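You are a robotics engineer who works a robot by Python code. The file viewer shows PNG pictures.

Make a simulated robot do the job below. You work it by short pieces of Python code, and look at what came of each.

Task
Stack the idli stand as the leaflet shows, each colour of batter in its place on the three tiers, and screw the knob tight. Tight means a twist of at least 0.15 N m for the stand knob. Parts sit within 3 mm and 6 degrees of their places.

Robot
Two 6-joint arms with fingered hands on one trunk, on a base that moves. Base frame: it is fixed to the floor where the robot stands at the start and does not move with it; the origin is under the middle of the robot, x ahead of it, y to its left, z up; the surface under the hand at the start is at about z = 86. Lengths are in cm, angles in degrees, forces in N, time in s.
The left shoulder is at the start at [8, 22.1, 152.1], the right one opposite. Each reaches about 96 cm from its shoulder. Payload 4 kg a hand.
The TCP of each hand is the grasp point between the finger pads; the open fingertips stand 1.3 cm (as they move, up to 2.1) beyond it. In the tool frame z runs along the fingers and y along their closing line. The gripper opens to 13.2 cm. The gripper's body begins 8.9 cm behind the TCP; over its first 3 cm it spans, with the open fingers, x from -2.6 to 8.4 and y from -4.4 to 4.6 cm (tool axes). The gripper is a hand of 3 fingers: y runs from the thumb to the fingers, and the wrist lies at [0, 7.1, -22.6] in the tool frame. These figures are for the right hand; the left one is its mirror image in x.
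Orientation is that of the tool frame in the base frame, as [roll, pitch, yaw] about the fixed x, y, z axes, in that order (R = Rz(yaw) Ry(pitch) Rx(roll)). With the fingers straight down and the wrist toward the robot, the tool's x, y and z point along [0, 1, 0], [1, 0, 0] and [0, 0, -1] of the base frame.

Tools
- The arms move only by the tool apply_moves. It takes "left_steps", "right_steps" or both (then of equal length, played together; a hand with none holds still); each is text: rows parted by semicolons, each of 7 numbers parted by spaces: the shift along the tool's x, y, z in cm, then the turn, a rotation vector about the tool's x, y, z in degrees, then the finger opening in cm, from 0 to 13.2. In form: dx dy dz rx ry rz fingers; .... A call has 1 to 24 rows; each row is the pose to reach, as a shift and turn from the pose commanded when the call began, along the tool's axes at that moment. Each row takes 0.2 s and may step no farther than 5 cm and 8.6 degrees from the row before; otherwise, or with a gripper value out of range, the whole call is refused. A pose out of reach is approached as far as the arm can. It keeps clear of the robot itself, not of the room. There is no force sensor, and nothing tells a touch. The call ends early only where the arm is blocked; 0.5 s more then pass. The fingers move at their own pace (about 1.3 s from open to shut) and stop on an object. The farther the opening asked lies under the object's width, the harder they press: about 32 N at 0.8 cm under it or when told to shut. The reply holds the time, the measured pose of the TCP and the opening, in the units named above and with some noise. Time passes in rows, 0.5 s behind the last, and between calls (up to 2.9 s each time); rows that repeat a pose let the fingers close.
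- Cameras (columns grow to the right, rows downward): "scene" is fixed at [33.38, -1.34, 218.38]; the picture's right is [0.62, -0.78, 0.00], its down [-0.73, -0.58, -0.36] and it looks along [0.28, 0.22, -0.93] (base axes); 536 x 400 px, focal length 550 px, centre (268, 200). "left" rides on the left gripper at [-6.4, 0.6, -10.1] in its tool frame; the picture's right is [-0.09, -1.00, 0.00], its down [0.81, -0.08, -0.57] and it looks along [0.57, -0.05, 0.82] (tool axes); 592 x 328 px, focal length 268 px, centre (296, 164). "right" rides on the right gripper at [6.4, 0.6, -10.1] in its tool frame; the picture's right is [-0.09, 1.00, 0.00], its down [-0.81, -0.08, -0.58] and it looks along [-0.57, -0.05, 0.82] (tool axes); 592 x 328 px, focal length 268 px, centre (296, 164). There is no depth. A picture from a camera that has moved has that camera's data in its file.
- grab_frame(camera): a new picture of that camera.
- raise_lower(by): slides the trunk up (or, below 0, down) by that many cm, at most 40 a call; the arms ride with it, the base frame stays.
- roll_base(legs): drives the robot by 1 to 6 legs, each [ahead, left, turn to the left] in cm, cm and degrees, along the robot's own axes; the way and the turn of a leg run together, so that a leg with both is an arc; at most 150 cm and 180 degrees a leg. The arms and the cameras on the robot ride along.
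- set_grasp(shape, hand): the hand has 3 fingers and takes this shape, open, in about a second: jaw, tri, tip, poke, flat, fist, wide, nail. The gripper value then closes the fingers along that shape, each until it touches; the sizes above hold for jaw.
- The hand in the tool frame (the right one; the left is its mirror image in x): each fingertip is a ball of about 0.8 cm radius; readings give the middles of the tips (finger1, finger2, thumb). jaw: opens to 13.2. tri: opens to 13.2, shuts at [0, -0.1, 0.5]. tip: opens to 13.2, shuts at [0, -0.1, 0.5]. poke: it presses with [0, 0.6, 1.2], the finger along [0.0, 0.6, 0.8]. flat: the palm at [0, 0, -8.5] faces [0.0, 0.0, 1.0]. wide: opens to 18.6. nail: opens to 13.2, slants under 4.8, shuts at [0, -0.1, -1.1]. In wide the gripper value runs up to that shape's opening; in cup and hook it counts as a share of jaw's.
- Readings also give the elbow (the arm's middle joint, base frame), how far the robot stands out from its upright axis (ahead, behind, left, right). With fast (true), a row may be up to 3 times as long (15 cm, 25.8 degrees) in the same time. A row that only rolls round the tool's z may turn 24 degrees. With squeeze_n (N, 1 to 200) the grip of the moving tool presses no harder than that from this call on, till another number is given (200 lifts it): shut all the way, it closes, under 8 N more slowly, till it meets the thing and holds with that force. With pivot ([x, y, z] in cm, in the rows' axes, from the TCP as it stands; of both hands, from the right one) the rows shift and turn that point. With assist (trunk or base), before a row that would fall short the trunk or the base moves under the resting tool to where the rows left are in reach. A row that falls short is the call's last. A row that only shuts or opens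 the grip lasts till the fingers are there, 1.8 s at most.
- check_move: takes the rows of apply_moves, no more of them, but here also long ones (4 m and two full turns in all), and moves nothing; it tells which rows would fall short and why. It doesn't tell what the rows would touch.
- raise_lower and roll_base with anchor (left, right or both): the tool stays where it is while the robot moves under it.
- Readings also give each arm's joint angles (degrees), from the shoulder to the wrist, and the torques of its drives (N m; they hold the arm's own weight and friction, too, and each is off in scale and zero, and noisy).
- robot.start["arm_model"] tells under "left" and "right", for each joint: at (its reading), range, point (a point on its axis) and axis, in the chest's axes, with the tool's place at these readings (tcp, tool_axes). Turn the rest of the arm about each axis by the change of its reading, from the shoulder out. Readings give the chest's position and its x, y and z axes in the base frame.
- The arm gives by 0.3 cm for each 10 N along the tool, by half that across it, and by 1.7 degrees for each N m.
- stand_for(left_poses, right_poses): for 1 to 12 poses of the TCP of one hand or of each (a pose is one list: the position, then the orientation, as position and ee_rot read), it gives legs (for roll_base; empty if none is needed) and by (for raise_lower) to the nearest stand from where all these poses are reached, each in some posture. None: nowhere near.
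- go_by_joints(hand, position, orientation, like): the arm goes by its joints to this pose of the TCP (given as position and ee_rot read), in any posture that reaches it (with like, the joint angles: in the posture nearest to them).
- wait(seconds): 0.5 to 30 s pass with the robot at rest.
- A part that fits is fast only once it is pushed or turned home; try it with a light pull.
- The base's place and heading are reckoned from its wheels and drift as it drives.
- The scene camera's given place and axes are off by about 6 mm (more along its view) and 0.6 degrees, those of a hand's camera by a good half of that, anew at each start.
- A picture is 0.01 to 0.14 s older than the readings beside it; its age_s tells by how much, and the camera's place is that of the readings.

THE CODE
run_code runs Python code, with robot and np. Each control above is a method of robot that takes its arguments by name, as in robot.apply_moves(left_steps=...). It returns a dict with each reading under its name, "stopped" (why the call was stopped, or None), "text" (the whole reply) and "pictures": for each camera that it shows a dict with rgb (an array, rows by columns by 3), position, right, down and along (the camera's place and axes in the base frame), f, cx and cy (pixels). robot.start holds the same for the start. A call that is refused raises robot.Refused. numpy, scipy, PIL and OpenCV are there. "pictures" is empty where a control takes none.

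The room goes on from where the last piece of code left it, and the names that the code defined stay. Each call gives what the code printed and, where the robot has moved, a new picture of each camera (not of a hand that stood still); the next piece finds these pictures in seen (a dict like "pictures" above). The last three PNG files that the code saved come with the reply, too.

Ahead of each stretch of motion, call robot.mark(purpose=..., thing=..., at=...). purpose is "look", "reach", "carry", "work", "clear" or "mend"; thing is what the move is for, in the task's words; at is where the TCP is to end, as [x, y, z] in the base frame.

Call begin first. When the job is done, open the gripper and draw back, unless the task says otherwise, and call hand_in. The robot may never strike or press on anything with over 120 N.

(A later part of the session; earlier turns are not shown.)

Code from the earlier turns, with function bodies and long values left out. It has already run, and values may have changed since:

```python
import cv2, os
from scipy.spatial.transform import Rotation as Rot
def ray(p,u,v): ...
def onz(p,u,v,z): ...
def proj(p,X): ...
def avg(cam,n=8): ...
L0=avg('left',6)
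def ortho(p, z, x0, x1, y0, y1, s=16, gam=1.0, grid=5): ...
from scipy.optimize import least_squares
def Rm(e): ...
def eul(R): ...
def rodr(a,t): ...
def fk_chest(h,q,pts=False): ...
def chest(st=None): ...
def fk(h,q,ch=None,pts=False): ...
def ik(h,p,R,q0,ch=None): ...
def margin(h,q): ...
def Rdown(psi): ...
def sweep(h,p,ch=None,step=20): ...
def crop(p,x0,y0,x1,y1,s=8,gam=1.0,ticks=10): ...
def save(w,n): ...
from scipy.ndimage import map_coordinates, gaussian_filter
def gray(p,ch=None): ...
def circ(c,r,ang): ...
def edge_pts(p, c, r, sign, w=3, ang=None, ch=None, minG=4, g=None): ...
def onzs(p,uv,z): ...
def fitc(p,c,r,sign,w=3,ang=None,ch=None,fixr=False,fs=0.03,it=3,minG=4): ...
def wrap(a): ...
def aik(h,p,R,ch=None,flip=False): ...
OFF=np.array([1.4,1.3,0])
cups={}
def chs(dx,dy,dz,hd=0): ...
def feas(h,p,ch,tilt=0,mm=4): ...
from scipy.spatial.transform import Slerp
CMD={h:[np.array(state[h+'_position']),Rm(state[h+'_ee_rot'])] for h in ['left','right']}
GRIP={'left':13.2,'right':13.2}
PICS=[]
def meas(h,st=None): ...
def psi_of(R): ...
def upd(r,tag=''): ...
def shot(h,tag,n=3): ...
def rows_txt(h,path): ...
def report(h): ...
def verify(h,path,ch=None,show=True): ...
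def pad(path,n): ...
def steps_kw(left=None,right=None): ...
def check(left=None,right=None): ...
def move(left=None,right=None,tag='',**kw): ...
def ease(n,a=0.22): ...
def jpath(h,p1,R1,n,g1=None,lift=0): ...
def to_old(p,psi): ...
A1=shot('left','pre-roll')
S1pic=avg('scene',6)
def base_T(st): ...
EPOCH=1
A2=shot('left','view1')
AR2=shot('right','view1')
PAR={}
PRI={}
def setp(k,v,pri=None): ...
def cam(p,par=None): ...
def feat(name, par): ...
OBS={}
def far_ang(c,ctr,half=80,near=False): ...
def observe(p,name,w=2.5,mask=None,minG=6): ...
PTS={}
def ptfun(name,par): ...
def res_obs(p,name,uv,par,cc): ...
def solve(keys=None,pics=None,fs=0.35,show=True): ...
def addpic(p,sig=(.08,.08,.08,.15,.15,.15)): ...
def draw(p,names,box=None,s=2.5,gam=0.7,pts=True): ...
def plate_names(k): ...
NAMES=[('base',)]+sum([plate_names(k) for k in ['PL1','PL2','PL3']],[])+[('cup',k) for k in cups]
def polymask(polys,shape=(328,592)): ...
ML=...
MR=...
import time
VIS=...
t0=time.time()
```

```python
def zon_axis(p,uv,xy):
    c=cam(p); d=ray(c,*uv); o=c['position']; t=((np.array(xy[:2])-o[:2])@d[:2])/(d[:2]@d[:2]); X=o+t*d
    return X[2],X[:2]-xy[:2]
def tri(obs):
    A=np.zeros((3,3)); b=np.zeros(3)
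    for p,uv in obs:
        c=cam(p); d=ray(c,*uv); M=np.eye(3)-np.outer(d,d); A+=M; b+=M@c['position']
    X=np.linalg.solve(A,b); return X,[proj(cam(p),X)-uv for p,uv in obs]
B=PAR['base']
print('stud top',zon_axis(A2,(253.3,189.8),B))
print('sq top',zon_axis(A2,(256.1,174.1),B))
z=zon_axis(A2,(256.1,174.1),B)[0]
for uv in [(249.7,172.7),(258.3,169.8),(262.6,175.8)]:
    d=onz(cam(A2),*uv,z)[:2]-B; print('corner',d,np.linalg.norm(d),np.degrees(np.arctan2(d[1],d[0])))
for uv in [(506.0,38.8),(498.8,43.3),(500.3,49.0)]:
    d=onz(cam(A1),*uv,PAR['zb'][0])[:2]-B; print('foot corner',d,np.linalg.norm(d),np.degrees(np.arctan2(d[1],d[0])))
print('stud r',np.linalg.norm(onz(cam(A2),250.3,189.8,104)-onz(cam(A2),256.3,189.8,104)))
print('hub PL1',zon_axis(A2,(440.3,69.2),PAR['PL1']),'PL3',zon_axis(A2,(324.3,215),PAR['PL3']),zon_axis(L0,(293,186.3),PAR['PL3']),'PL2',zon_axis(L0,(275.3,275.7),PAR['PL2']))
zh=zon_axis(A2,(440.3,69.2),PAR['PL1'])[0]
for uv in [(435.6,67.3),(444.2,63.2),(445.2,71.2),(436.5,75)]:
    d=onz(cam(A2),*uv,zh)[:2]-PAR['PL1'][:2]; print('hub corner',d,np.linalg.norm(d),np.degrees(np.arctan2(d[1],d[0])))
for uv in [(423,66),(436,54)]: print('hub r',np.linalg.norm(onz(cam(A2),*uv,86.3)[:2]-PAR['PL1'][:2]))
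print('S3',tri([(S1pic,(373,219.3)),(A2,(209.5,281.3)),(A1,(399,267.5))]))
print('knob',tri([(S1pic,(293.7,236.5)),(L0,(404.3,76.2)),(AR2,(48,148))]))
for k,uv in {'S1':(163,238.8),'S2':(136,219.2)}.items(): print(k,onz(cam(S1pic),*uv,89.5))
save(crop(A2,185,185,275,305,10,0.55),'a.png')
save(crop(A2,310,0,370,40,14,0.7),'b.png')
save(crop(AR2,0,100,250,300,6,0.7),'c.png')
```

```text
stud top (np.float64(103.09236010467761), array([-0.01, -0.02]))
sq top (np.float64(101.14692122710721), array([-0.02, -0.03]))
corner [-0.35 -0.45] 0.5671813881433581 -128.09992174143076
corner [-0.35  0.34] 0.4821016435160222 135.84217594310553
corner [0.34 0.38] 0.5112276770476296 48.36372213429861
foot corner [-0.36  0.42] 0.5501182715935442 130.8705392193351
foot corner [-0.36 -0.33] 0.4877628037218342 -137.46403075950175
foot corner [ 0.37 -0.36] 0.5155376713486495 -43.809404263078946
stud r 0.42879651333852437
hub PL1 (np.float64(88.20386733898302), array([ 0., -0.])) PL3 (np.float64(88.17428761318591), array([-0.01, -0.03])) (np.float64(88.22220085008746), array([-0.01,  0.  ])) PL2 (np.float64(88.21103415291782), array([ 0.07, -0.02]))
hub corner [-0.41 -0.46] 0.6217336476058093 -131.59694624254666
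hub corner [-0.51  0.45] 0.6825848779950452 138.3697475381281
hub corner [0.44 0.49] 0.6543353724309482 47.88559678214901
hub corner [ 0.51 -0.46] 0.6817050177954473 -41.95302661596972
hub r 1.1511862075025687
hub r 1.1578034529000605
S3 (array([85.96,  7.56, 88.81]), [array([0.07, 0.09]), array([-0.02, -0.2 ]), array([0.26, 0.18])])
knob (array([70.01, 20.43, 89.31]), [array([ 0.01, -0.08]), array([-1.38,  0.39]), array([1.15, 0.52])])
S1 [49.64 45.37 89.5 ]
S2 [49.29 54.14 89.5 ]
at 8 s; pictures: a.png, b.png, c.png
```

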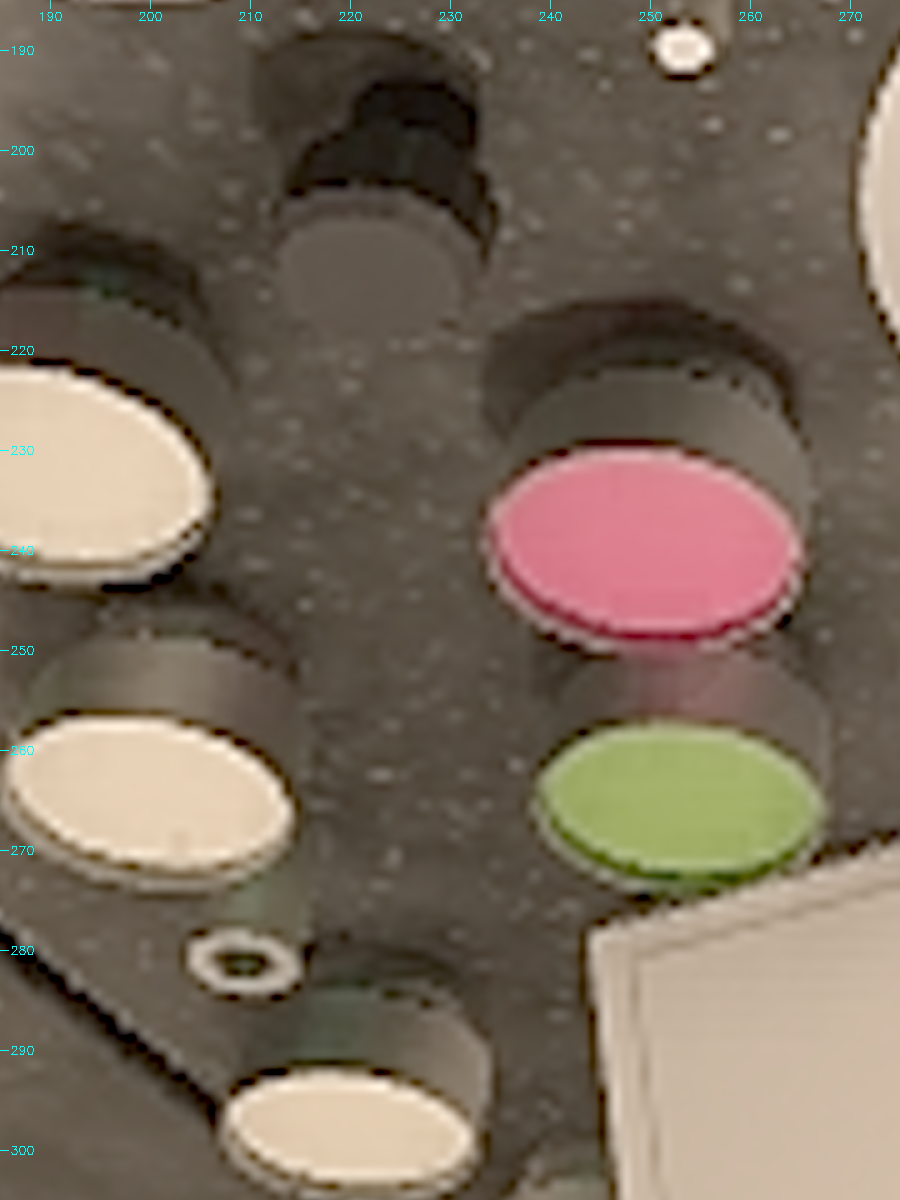

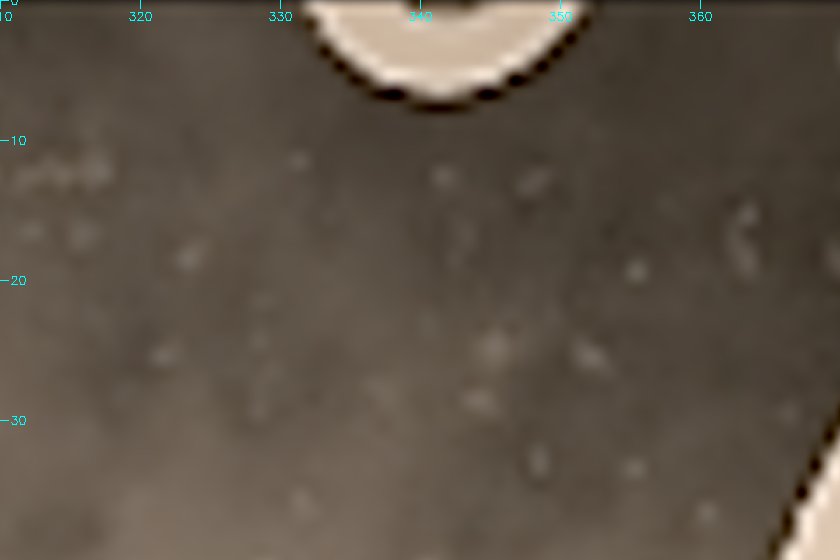

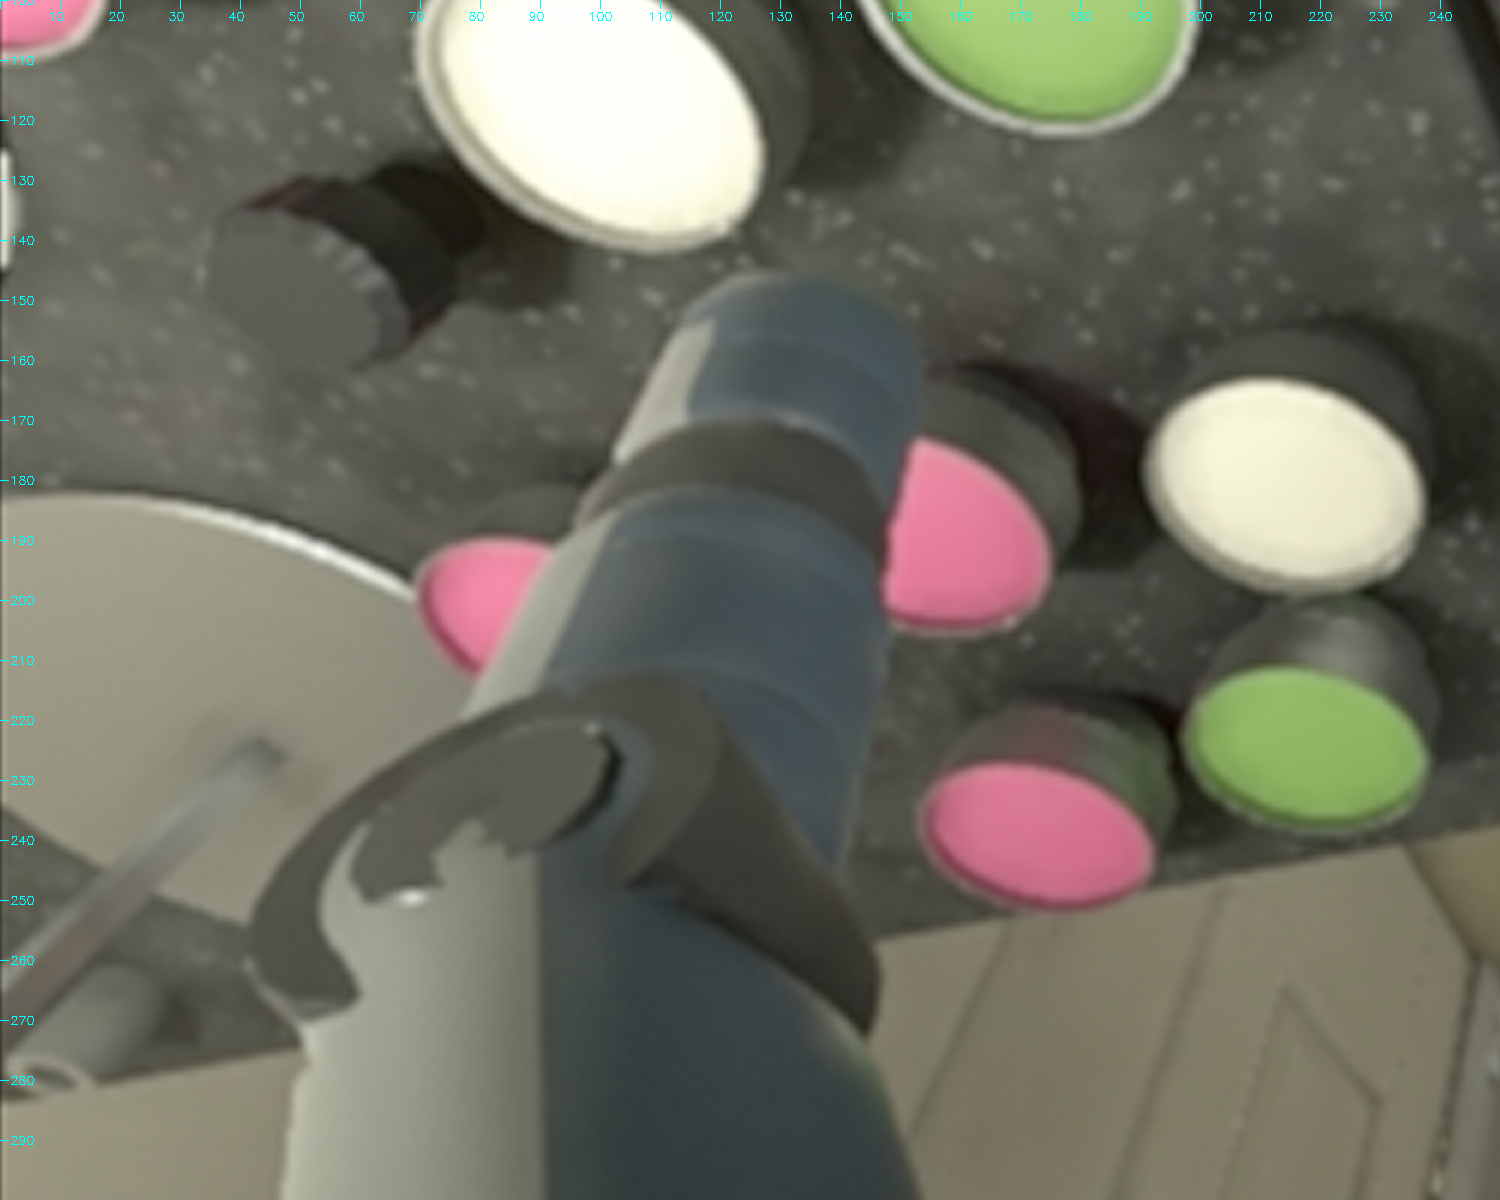

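```python
# faster solver: sparse jacobian
from scipy.sparse import lil_matrix
def deps(p,name):
    d=['he_'+p['hand'],'d_'+p['hand']+p['tag'],'bias_'+p['hand']]+(['ep%d'%p['epoch']] if p['epoch']!=EPOCH else [])
    k=name[0]
    d+={'plate':lambda:[name[1],'zp','Rp'],'hole':lambda:[name[1],'zp','rh','pitch'],'base':lambda:['base','zb','Rb'],'cup':lambda:[name[1],'zc','rc']}.get(k,lambda:[x for x in name[1:] if isinstance(x,str)]+EXTRA.get(k,[]))()
    return d
EXTRA={}
def solve(keys=None,pics=None,fs=0.35,show=True,it=6):
    keys=list(keys or PAR); off={};n=0
    for k in keys: off[k]=n; n+=len(PAR[k])
    ob=[('c',)+o for o in OBS.values() if pics is None or any(o[0] is q for q in pics)]+[('p',)+o for o in PTS.values() if pics is None or any(o[0] is q for q in pics)]
    def ev(o,par,c):
        if o[0]=='c': return res_obs(o[1],o[2],o[3],par,{id(o[1]):c})
        return (proj(c,ptfun(o[2],par))-o[3])/o[4]
    for _ in range(it):
        H=np.zeros((n,n)); g=np.zeros(n); cache={}
        def getcam(p,k=None,j=0,par=None):
            key=(id(p),k,j) if k and k[:2] in('he','d_','ep') else (id(p),None,0)
            if key not in cache: cache[key]=cam(p,par if key[1] else PAR)
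            return cache[key]
        for o in ob:
            p=o[1]; e=ev(o,PAR,getcam(p)); cols=[];J=[]
            for k in dict.fromkeys(deps(p,o[2])):
                if k in off:
                    for j in range(len(PAR[k])):
                        par=dict(PAR); v=PAR[k].copy(); v[j]+=1e-4; par[k]=v
                        J.append((ev(o,par,getcam(p,k,j,par))-e)/1e-4); cols.append(off[k]+j)
            if not cols: continue
            J=np.array(J).T
            w=1/(1+(e/fs)**2)/(0.6 if p['hand']!='scene' else 0.9)**2 if o[0]=='c' else np.ones(len(e))
            H[np.ix_(cols,cols)]+=J.T@(J*w[:,None]); g[cols]+=J.T@(w*e)
        for k in keys:
            s=slice(off[k],off[k]+len(PAR[k]))
            m,sg=PRI.get(k,(PAR[k],np.full(len(PAR[k]),100.)))
            H[s,s]+=np.diag(1/sg**2); g[s]+=(PAR[k]-m)/sg**2
        dx=-np.linalg.solve(H,g)
        for k in keys: PAR[k]=PAR[k]+dx[off[k]:off[k]+len(PAR[k])]
        if np.abs(dx).max()<2e-3: break
    sd=np.sqrt(np.diag(np.linalg.inv(H)))
    for k in keys:
        if show is True or (show and k in show): print(k,np.round(PAR[k],3).tolist(),'+-',np.round(sd[off[k]:off[k]+len(PAR[k])],2).tolist())
    if show:
        for p in {id(o[1]):o[1] for o in ob}.values():
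            c=cam(p); es=[ev(o,PAR,c) for o in ob if o[1] is p and o[0]=='c']
            if es and (pics is not None or any(p is q for q in PICS[-2:])): e=np.concatenate(es); print('  pic',p['hand'],p['tag'],len(e),'med %.2f in %.2f'%(np.median(np.abs(e)),np.mean(np.abs(e)<0.6)))
setp('zs',88.8,1); setp('rs',1.15,.3)
for k,uv in {'S1':(163,238.8),'S2':(136,219.2),'S3':(373,219.3)}.items():
    setp(k,onz(cam(S1pic),*uv,88.8)[:2],1); print(k,observe(S1pic,('circ',k,'zs','rs'),1.5))
print(observe(A2,('circ','S1','zs','rs'),2),observe(A2,('circ','S3','zs','rs'),1.5),observe(A1,('circ','S3','zs','rs'),1.5))
t0=time.time(); solve(show=['S1','S2','S3','zs','rs','zp','base']); print(time.time()-t0)
print('wall',[onz(cam(A2),u,v,86.1) for u,v in [(534,5),(530,130)]])
def Rlean(h,psi,lean):
    # lean>0: wrist leans toward the camera side
    s=1 if h=='left' else -1
    return Rdown(psi)@rodr([0,1,0],np.radians(s*lean))
print(Rlean('left',-105,22))
def tcp_for(pt,R,G): return np.array(pt,float)-R@np.array(G,float)
def cpath(h,vias,vmax=4.2,amax=7.8,rad=3.0,vend=0.5,vstart=1.0,acc=1.3,start=None):
    """vias: (p,R,grip[,vlimit]); polyline with rounded corners, trapezoid speed, cm per row"""
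    p0,R0=start[:2] if start else CMD[h]; g0=start[2] if start else GRIP[h]
    P=[np.array(p0,float)]+[np.array(v[0],float) for v in vias]; Rs=[R0]+[v[1] for v in vias]; Gs=[g0]+[v[2] for v in vias]
    VL=[v[3] if len(v)>3 else vmax for v in vias]
    L=[max(np.linalg.norm(P[i+1]-P[i]),np.degrees(Rot.from_matrix(Rs[i].T@Rs[i+1]).magnitude())*vmax/amax,1e-3) for i in range(len(vias))]
    S=np.r_[0,np.cumsum(L)]; ds=0.05; s=np.linspace(0,S[-1],max(3,int(S[-1]/ds)+1)); ds=s[1]-s[0]
    rr=[0]+[min(rad,0.5*L[i],0.5*L[i+1]) for i in range(len(L)-1)]+[0]
    sl=Slerp(S,Rot.from_matrix(np.array(Rs))); P=np.array(P)
    def lin(x): return np.array([np.interp(x,S,P[:,k]) for k in range(3)])
    def pos(x):
        for i in range(1,len(S)-1):
            if abs(x-S[i])<rr[i]:
                u=(x-S[i]+rr[i])/(2*rr[i]); return (1-u)**2*lin(S[i]-rr[i])+2*u*(1-u)*P[i]+u*u*lin(S[i]+rr[i])
        return lin(x)
    v=np.array([VL[min(len(VL)-1,np.searchsorted(S,x,side='right')-1)] for x in s],float); v[0]=min(v[0],vstart); v[-1]=min(v[-1],vend)
    for i in range(1,len(s)): v[i]=min(v[i],np.sqrt(v[i-1]**2+2*acc*ds))
    for i in range(len(s)-2,-1,-1): v[i]=min(v[i],np.sqrt(v[i+1]**2+2*acc*ds))
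    t=np.r_[0,np.cumsum(2*ds/(v[1:]+v[:-1]))]; n=max(1,int(np.ceil(t[-1])))
    out=[]
    for k in range(1,n+1):
        x=min(S[-1],np.interp(t[-1]*k/n,t,s)); out.append((pos(x),sl(x).as_matrix(),float(np.interp(x,S,Gs))))
    return out
RL=Rlean('left',-105,22); GP=[0,0.11,1.0]
g=tcp_for([*PAR['S1'],87.8],RL,GP)
pl=cpath('left',[(g-RL[:,2]*6,RL,4.6),(g,RL,4.6,2.0)])
for a in pl: print(a[0],eul(a[1]),a[2])
check(pl)
for nm,pt in [('over post',[*PAR['base'],106]),('post low',[*PAR['base'],88]),('PL1',[*PAR['PL1'][:2],87.7]),('S1 up',[*PAR['S1'],104])]:
    q=aik('left',tcp_for(pt,RL,GP),RL); print(nm,q,margin('left',q))
```

```text
S1 90
S2 90
S3 90
26 90 90
zp [86.307] +- [0.24]
base [57.75, 34.102] +- [0.11, 0.11]
zs [88.849] +- [0.24]
rs [1.046] +- [0.01]
S1 [49.701, 45.632] +- [0.12, 0.11]
S2 [49.354, 54.409] +- [0.13, 0.13]
S3 [85.945, 7.577] +- [0.18, 0.18]
  pic left view1 1512 med 0.12 in 0.95
  pic right view1 510 med 0.18 in 0.82
1.0669598579406738
wall [array([58.59, 64.24, 86.1 ]), array([74.93, 65.18, 86.1 ])]
[[ 0.9  -0.26  0.36]
 [-0.24 -0.97 -0.1 ]
 [ 0.37  0.   -0.93]]
[ 52.09  40.4  106.66] [-179.79   -2.12  -26.4 ] 12.369063967182377
[ 51.16  41.54 104.32] [-179.52   -5.88  -24.29] 10.899282021777665
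[ 49.87  43.13 101.06] [-179.38  -11.12  -21.35] 8.851965471617419
[48.54 44.76 97.69] [-179.53  -16.55  -18.25] 6.734252501019452
[47.76 45.85 95.06] [-179.86  -20.72  -15.78] 5.10273397559946
[47.8  46.16 93.25] [180. -22. -15.] 4.6
[48.29 46.12 91.49] [180. -22. -15.] 4.6
[48.98 45.94 89.73] [180. -22. -15.] 4.6
[49.37 45.84 88.73] [180. -22. -15.] 4.6
left rows 9 maxstep 3.98 cm 6.2 deg min margin 15.7 at 0 jump 12 qend [ -2. -22.   0. 108. -32. -53. -98.]
every row is in reach
left fingertips at the last pose, as now bent (base frame): [[46.7, 39.0, 87.8], [48.9, 38.4, 88.7], [51.6, 53.1, 88.4]]
over post [-26.3   -5.82   0.   124.88 -38.24 -93.18 -97.43] 21.821419177804728
post low [-26.39  -9.42   0.    97.76 -41.36 -69.39 -77.62] 45.6086297886653
PL1 [   6.33   -1.62    0.     89.34  -26.39  -50.13 -108.6 ] 57.662755573689566
S1 up [  -1.9   -19.75    0.    133.27  -25.9   -76.86 -113.07] 13.727855511784071
at 8 s; pictures: scene
```

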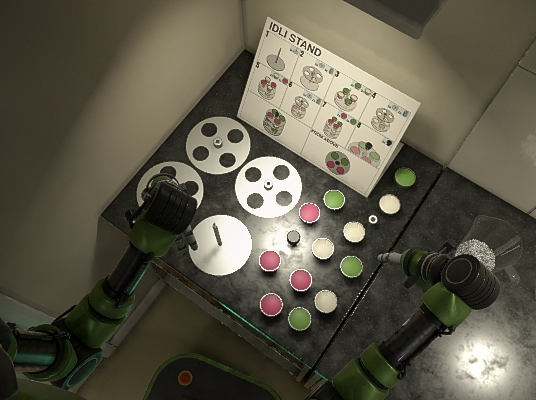

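```python
robot.mark(purpose='reach',thing='first spacer',at=list(map(float,g)))
r=move(pl,None,'to S1')
A3=shot('left','atS1'); addpic(A3)
NAMES+= [('circ',k,'zs','rs') for k in ['S1','S2','S3']]
save(draw(A3,NAMES),'a.png')
```

```text
left at [49.43 45.87 88.81] psi -104.9 | meas-cmd [0.06 0.03 0.08] [ 0.09 -0.02  0.14] | grip 4.51 tips [[-1.17, 3.09, 0.54], [1.22, 3.1, 0.48], [0.03, -3.23, 0.43]] q [-2.3, -22.1, 0.0, 108.1, -32.8, -52.7, -97.6] tq [0.56, 1.93, 0.26, 10.38, -0.36, 0.3, 0.07]
t 10.6 chest [14.88, 12.55, 152.1] stopped None
at 11 s; pictures: scene, left, a.png
```

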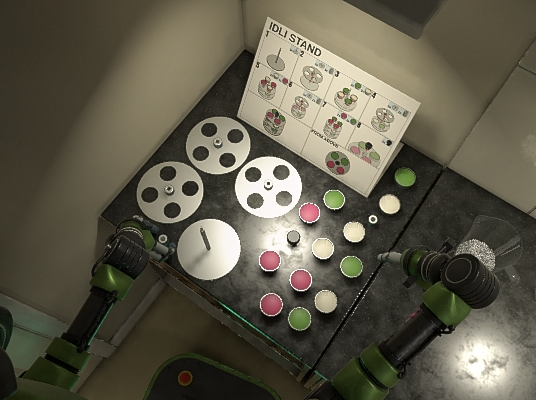

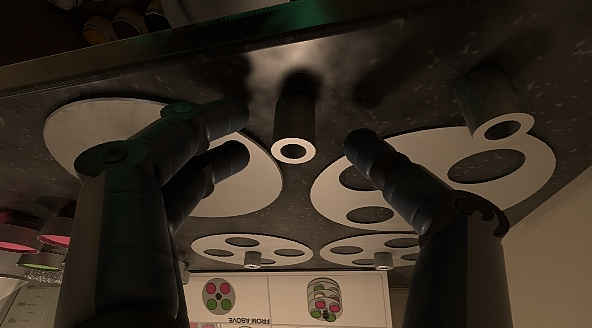

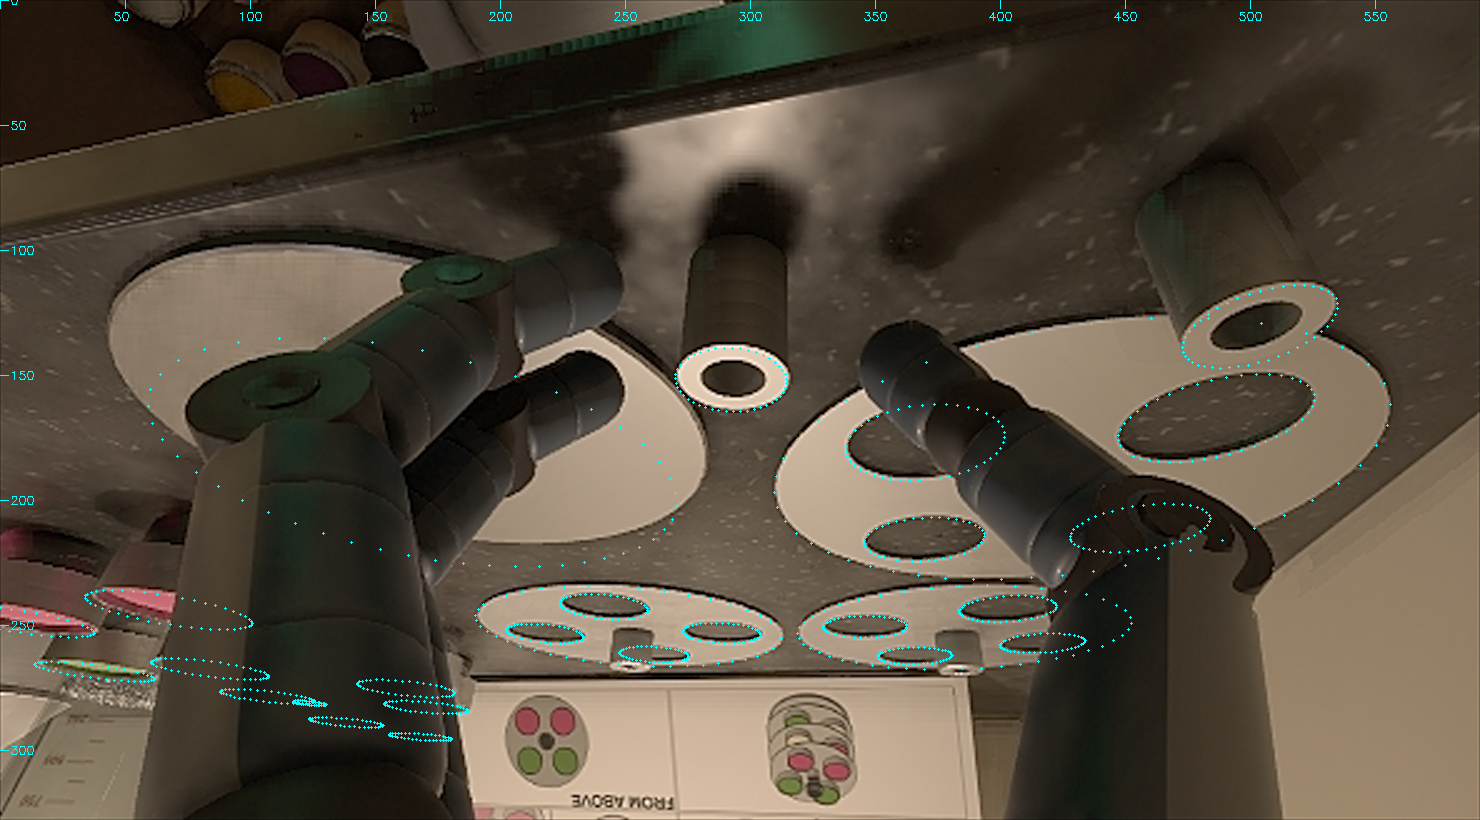

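```python
S2pic=avg('scene',6); S2pic.update(hand='scene',tag='scene2',epoch=0)
# keep old base observations under another name
setp('base0',PAR['base'],5)
for k in list(OBS):
    if k[1]==('base',):
        p,n,uv=OBS.pop(k); OBS[(k[0],('circ','base0','zb','Rb'))]=(p,('circ','base0','zb','Rb'),uv)
c,r_,e,n,_=fitc(cam(S2pic),[*(PAR['base']+[-2.7,1.3]),PAR['zb'][0]],7.95,1,4,fs=0.08); print(c,r_,e,n)
setp('base',c[:2],5)
A3['mask']=polymask([[(53,328),(80,180),(73,160),(100,142),(160,112),(165,100),(235,95),(251,110),(251,165),(215,190),(175,235),(193,328)],[(400,328),(420,235),(342,150),(350,128),(375,128),(450,188),(490,190),(512,225),(514,328)]])
for w in (3,2):
    for n in [('base',)]: observe(S2pic,n,2)
    for n in plate_names('PL1')+plate_names('PL3')+plate_names('PL2')+[('circ','S1','zs','rs'),('circ','S2','zs','rs'),('base',)]: observe(A3,n,w)
    solve(show=['base','base0','S1','S2','zs','rs','zp','zb','Rb','Rp','he_left','d_leftatS1'] if w==2 else False)
save(draw(S2pic,NAMES,(100,150,310,330),7,0.9),'a.png')
save(draw(A3,NAMES),'b.png')
print(np.abs(S2pic['rgb']-S1pic['rgb']).mean())
```

```text
[55.16 35.66 86.49] 7.9393973180626665 0.023353821783463236 90
he_left [-0.074, 0.155, -0.348, -0.343, -0.065, 0.137] +- [0.09, 0.11, 0.16, 0.08, 0.11, 0.12]
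zp [86.273] +- [0.18]
Rp [8.697] +- [0.03]
zb [86.494] +- [0.18]
Rb [7.915] +- [0.03]
base [55.17, 35.636] +- [0.1, 0.1]
zs [88.823] +- [0.18]
rs [1.05] +- [0.0]
S1 [49.711, 45.653] +- [0.11, 0.09]
S2 [49.358, 54.426] +- [0.11, 0.09]
d_leftatS1 [-0.028, -0.007, 0.058, -0.031, 0.027, -0.056] +- [0.06, 0.06, 0.05, 0.09, 0.08, 0.1]
base0 [57.761, 34.103] +- [0.1, 0.1]
  pic right view1 510 med 0.18 in 0.82
  pic left atS1 1206 med 0.13 in 0.97
6.4186215
at 11 s; pictures: a.png, b.png
```

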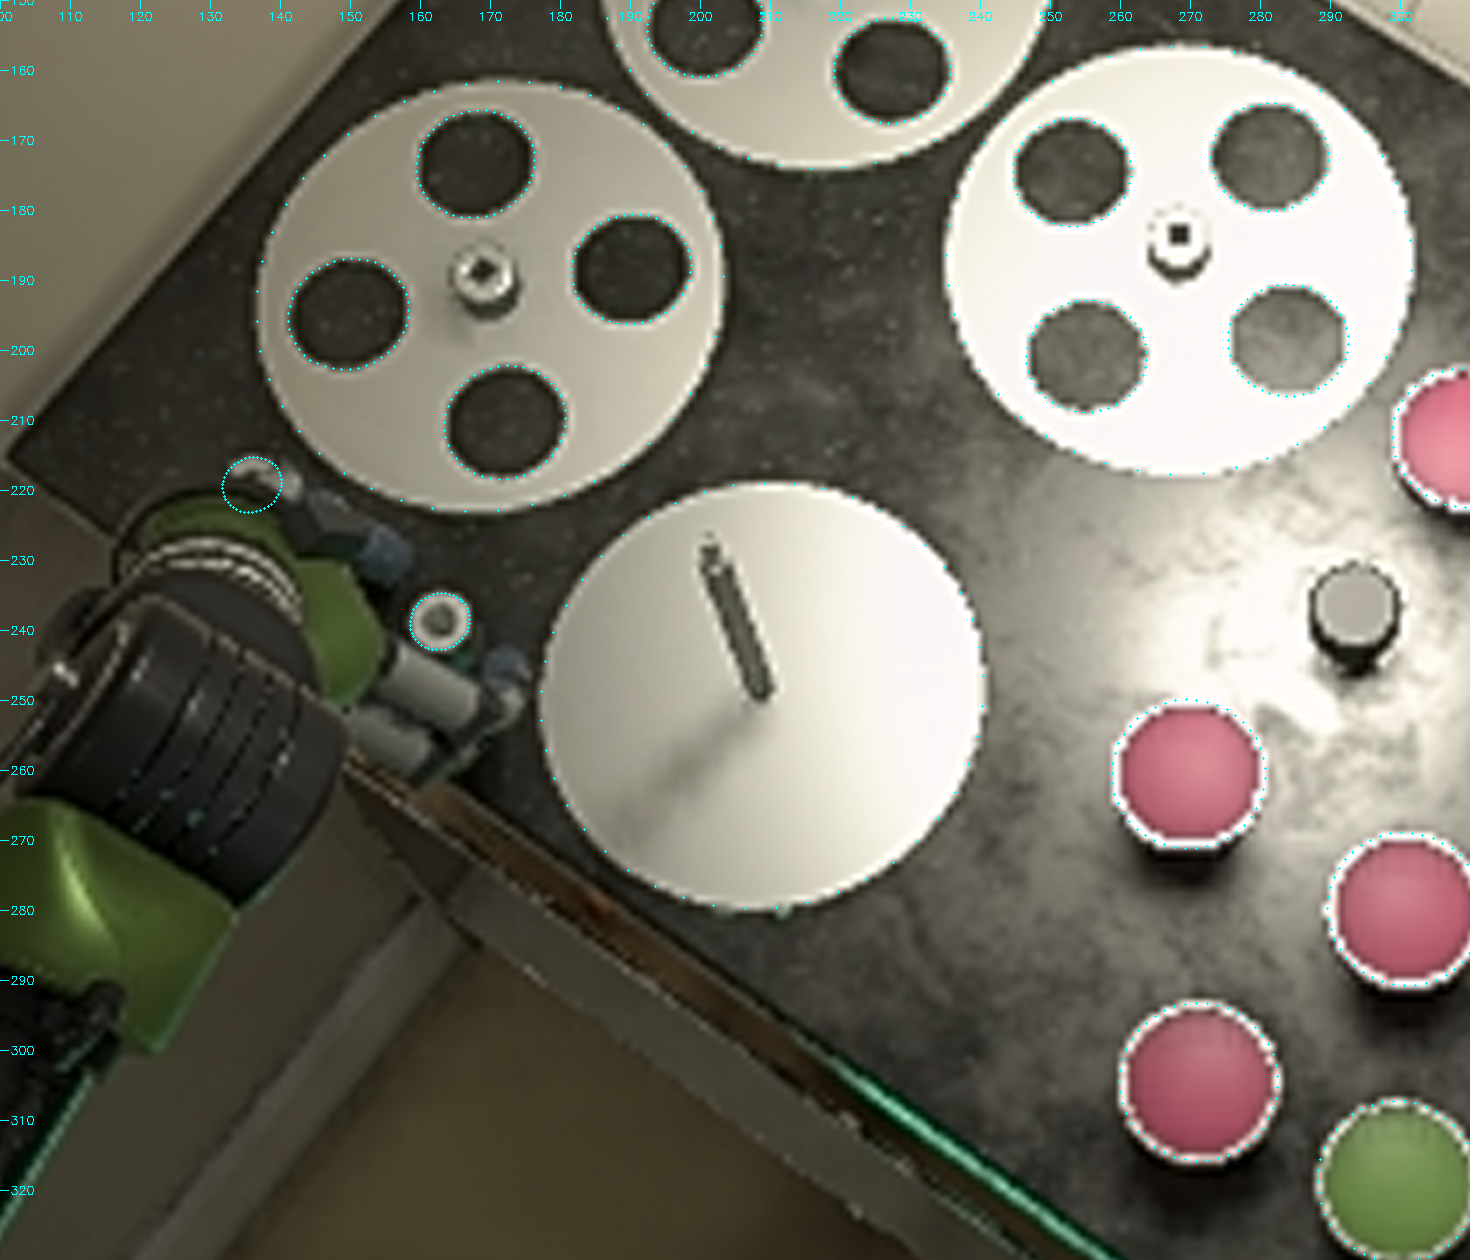

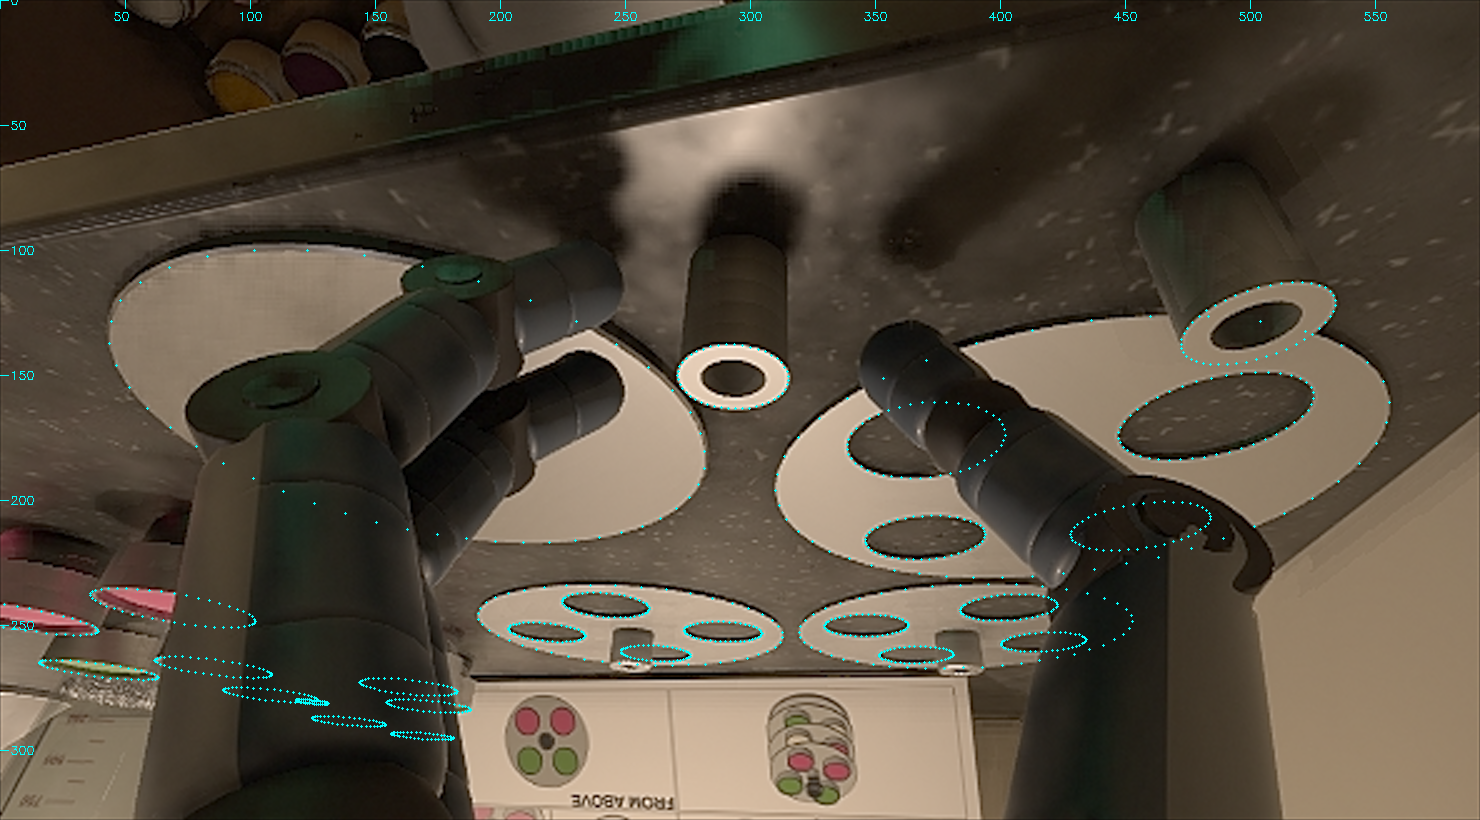

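```python
def true_tcp(p):
    d=PAR['d_'+p['hand']+p['tag']]; return p['tcp'][0]+d[:3],Rot.from_rotvec(np.radians(d[3:])).as_matrix()@p['tcp'][1]
def cam_in_tool(p):
    c=cam(p); t,R=true_tcp(p); o=dict(c); o['position']=R.T@(c['position']-t)
    for k in('right','down','along'): o[k]=R.T@c[k]
    return o
ct=cam_in_tool(A3)
def onx(c,u,v,x):
    d=ray(c,u,v); return c['position']+d*(x-c['position'][0])/d[0]
print('distal joint',onx(ct,184,109,-2.15),'mid joint',onx(ct,113,154,-2.3),'thumb mid',onx(ct,470,207,-1.2))
print('tips px',proj(ct,A3['tips']))
GP=[0,0.11,0.5]
g=tcp_for([*PAR['S1'],87.7],RL,GP)
robot.mark(purpose='reach',thing='first spacer',at=list(map(float,g)))
pl=[((g+CMD['left'][0])/2,RL,4.2),(g,RL,3.6),(g,RL,2.6),(g,RL,0.8),(g,RL,0.8),(g,RL,0.8)]
r=move(pl,None,'grip S1',squeeze_n=10)
A4=shot('left','gripS1'); addpic(A4)
save(draw(A4,NAMES,(150,50,450,250),5),'a.png')
```

```text
distal joint [-2.15  4.36 -1.32] mid joint [-2.3   5.05 -4.64] thumb mid [-1.2  -5.28 -4.54]
tips px [[230.14 114.52]
 [232.17 159.05]
 [362.96 149.19]]
left at [49.61 45.82 88.33] psi -104.8 | meas-cmd [0.05 0.01 0.17] [-0.03 -0.1   0.2 ] | grip 1.56 tips [[-1.24, 1.48, 0.52], [1.2, 1.34, 0.48], [0.01, -1.44, 0.23]] q [-2.6, -21.6, 0.0, 106.8, -33.4, -52.2, -96.7] tq [0.27, 2.49, 0.17, 10.31, -0.37, 0.22, 0.06]
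t 13.4 chest [14.88, 12.55, 152.1] stopped None
at 13 s; pictures: scene, left, a.png
```

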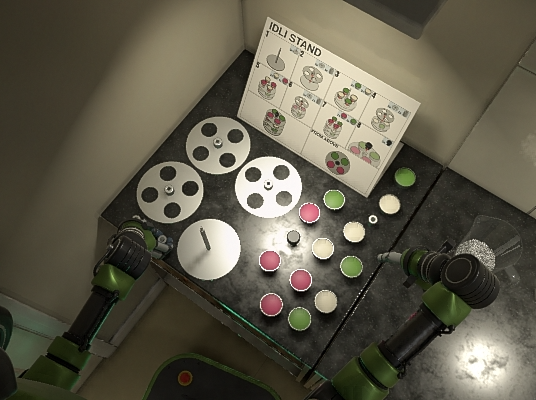

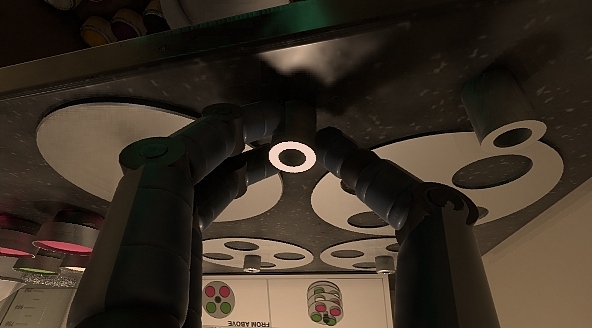

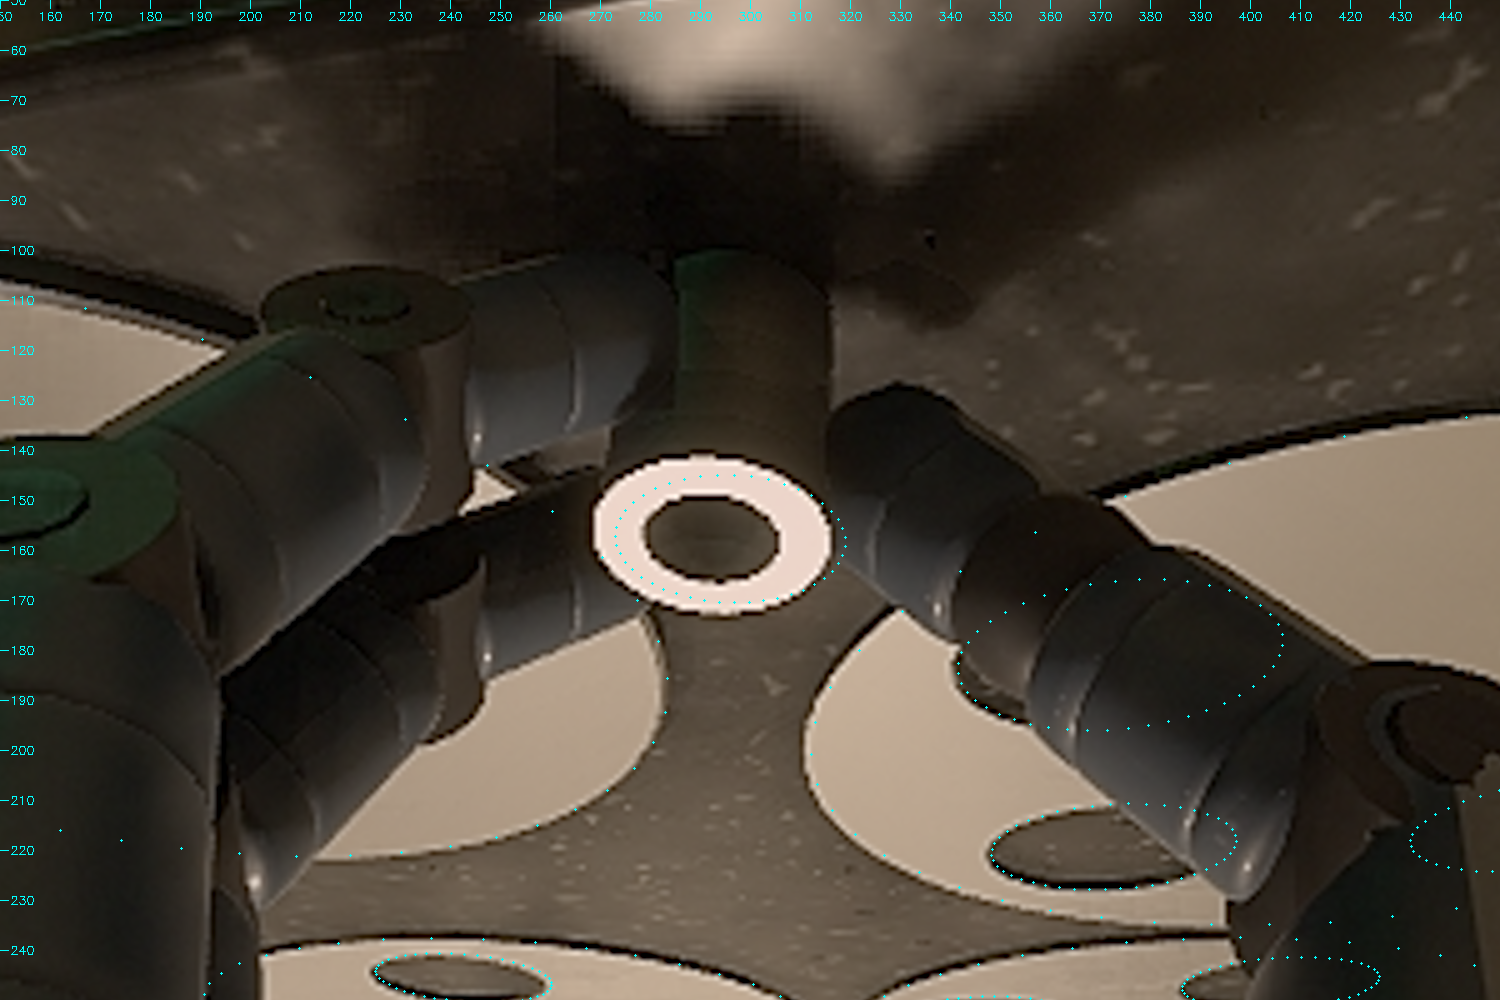

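```python
p0=CMD['left'][0]
over=tcp_for([*PAR['base'],106.3],RL,GP)
robot.mark(purpose='carry',thing='first spacer',at=list(map(float,tcp_for([*PAR['base'],88.2],RL,GP))))
pl=cpath('left',[(p0+[0,0,8],RL,0.8),(np.r_[(p0[:2]*0.8+over[:2]*0.2),over[2]+0.3],RL,0.8),(over,RL,0.8)],rad=4)
for a in pl: print(a[0])
verify('left',pl)
r=move(pl,None,'S1 over post')
A5=shot('left','S1over'); addpic(A5)
save(draw(A5,NAMES),'a.png'); save(crop(A5,230,20,360,200,7,0.6),'b.png')
```

```text
[49.56 45.81 89.79]
[49.56 45.8  92.7 ]
[49.69 45.57 96.69]
[ 50.02  44.96 100.78]
[ 50.5   44.08 104.66]
[ 51.67  41.94 106.72]
[ 53.32  38.9  106.88]
[ 54.48  36.79 106.8 ]
[ 55.02  35.79 106.76]
left rows 9 maxstep 4.15 cm 0.0 deg min margin 12.7 at 5 jump 7 qend [-25. -10.   0. 129. -38. -93. -98.]
left at [ 55.1   35.82 106.82] psi -104.8 | meas-cmd [0.08 0.03 0.06] [ 0.15 -0.14  0.18] | grip 1.51 tips [[-1.24, 1.48, 0.52], [1.2, 1.34, 0.48], [0.01, -1.44, 0.23]] q [-25.2, -10.5, 0.0, 129.5, -38.1, -92.3, -97.9] tq [1.21, 6.58, 0.0, 9.29, -0.46, 0.39, 0.07]
t 15.7 chest [14.93, 12.53, 152.1] stopped None
at 16 s; pictures: scene, left, a.png, b.png
```

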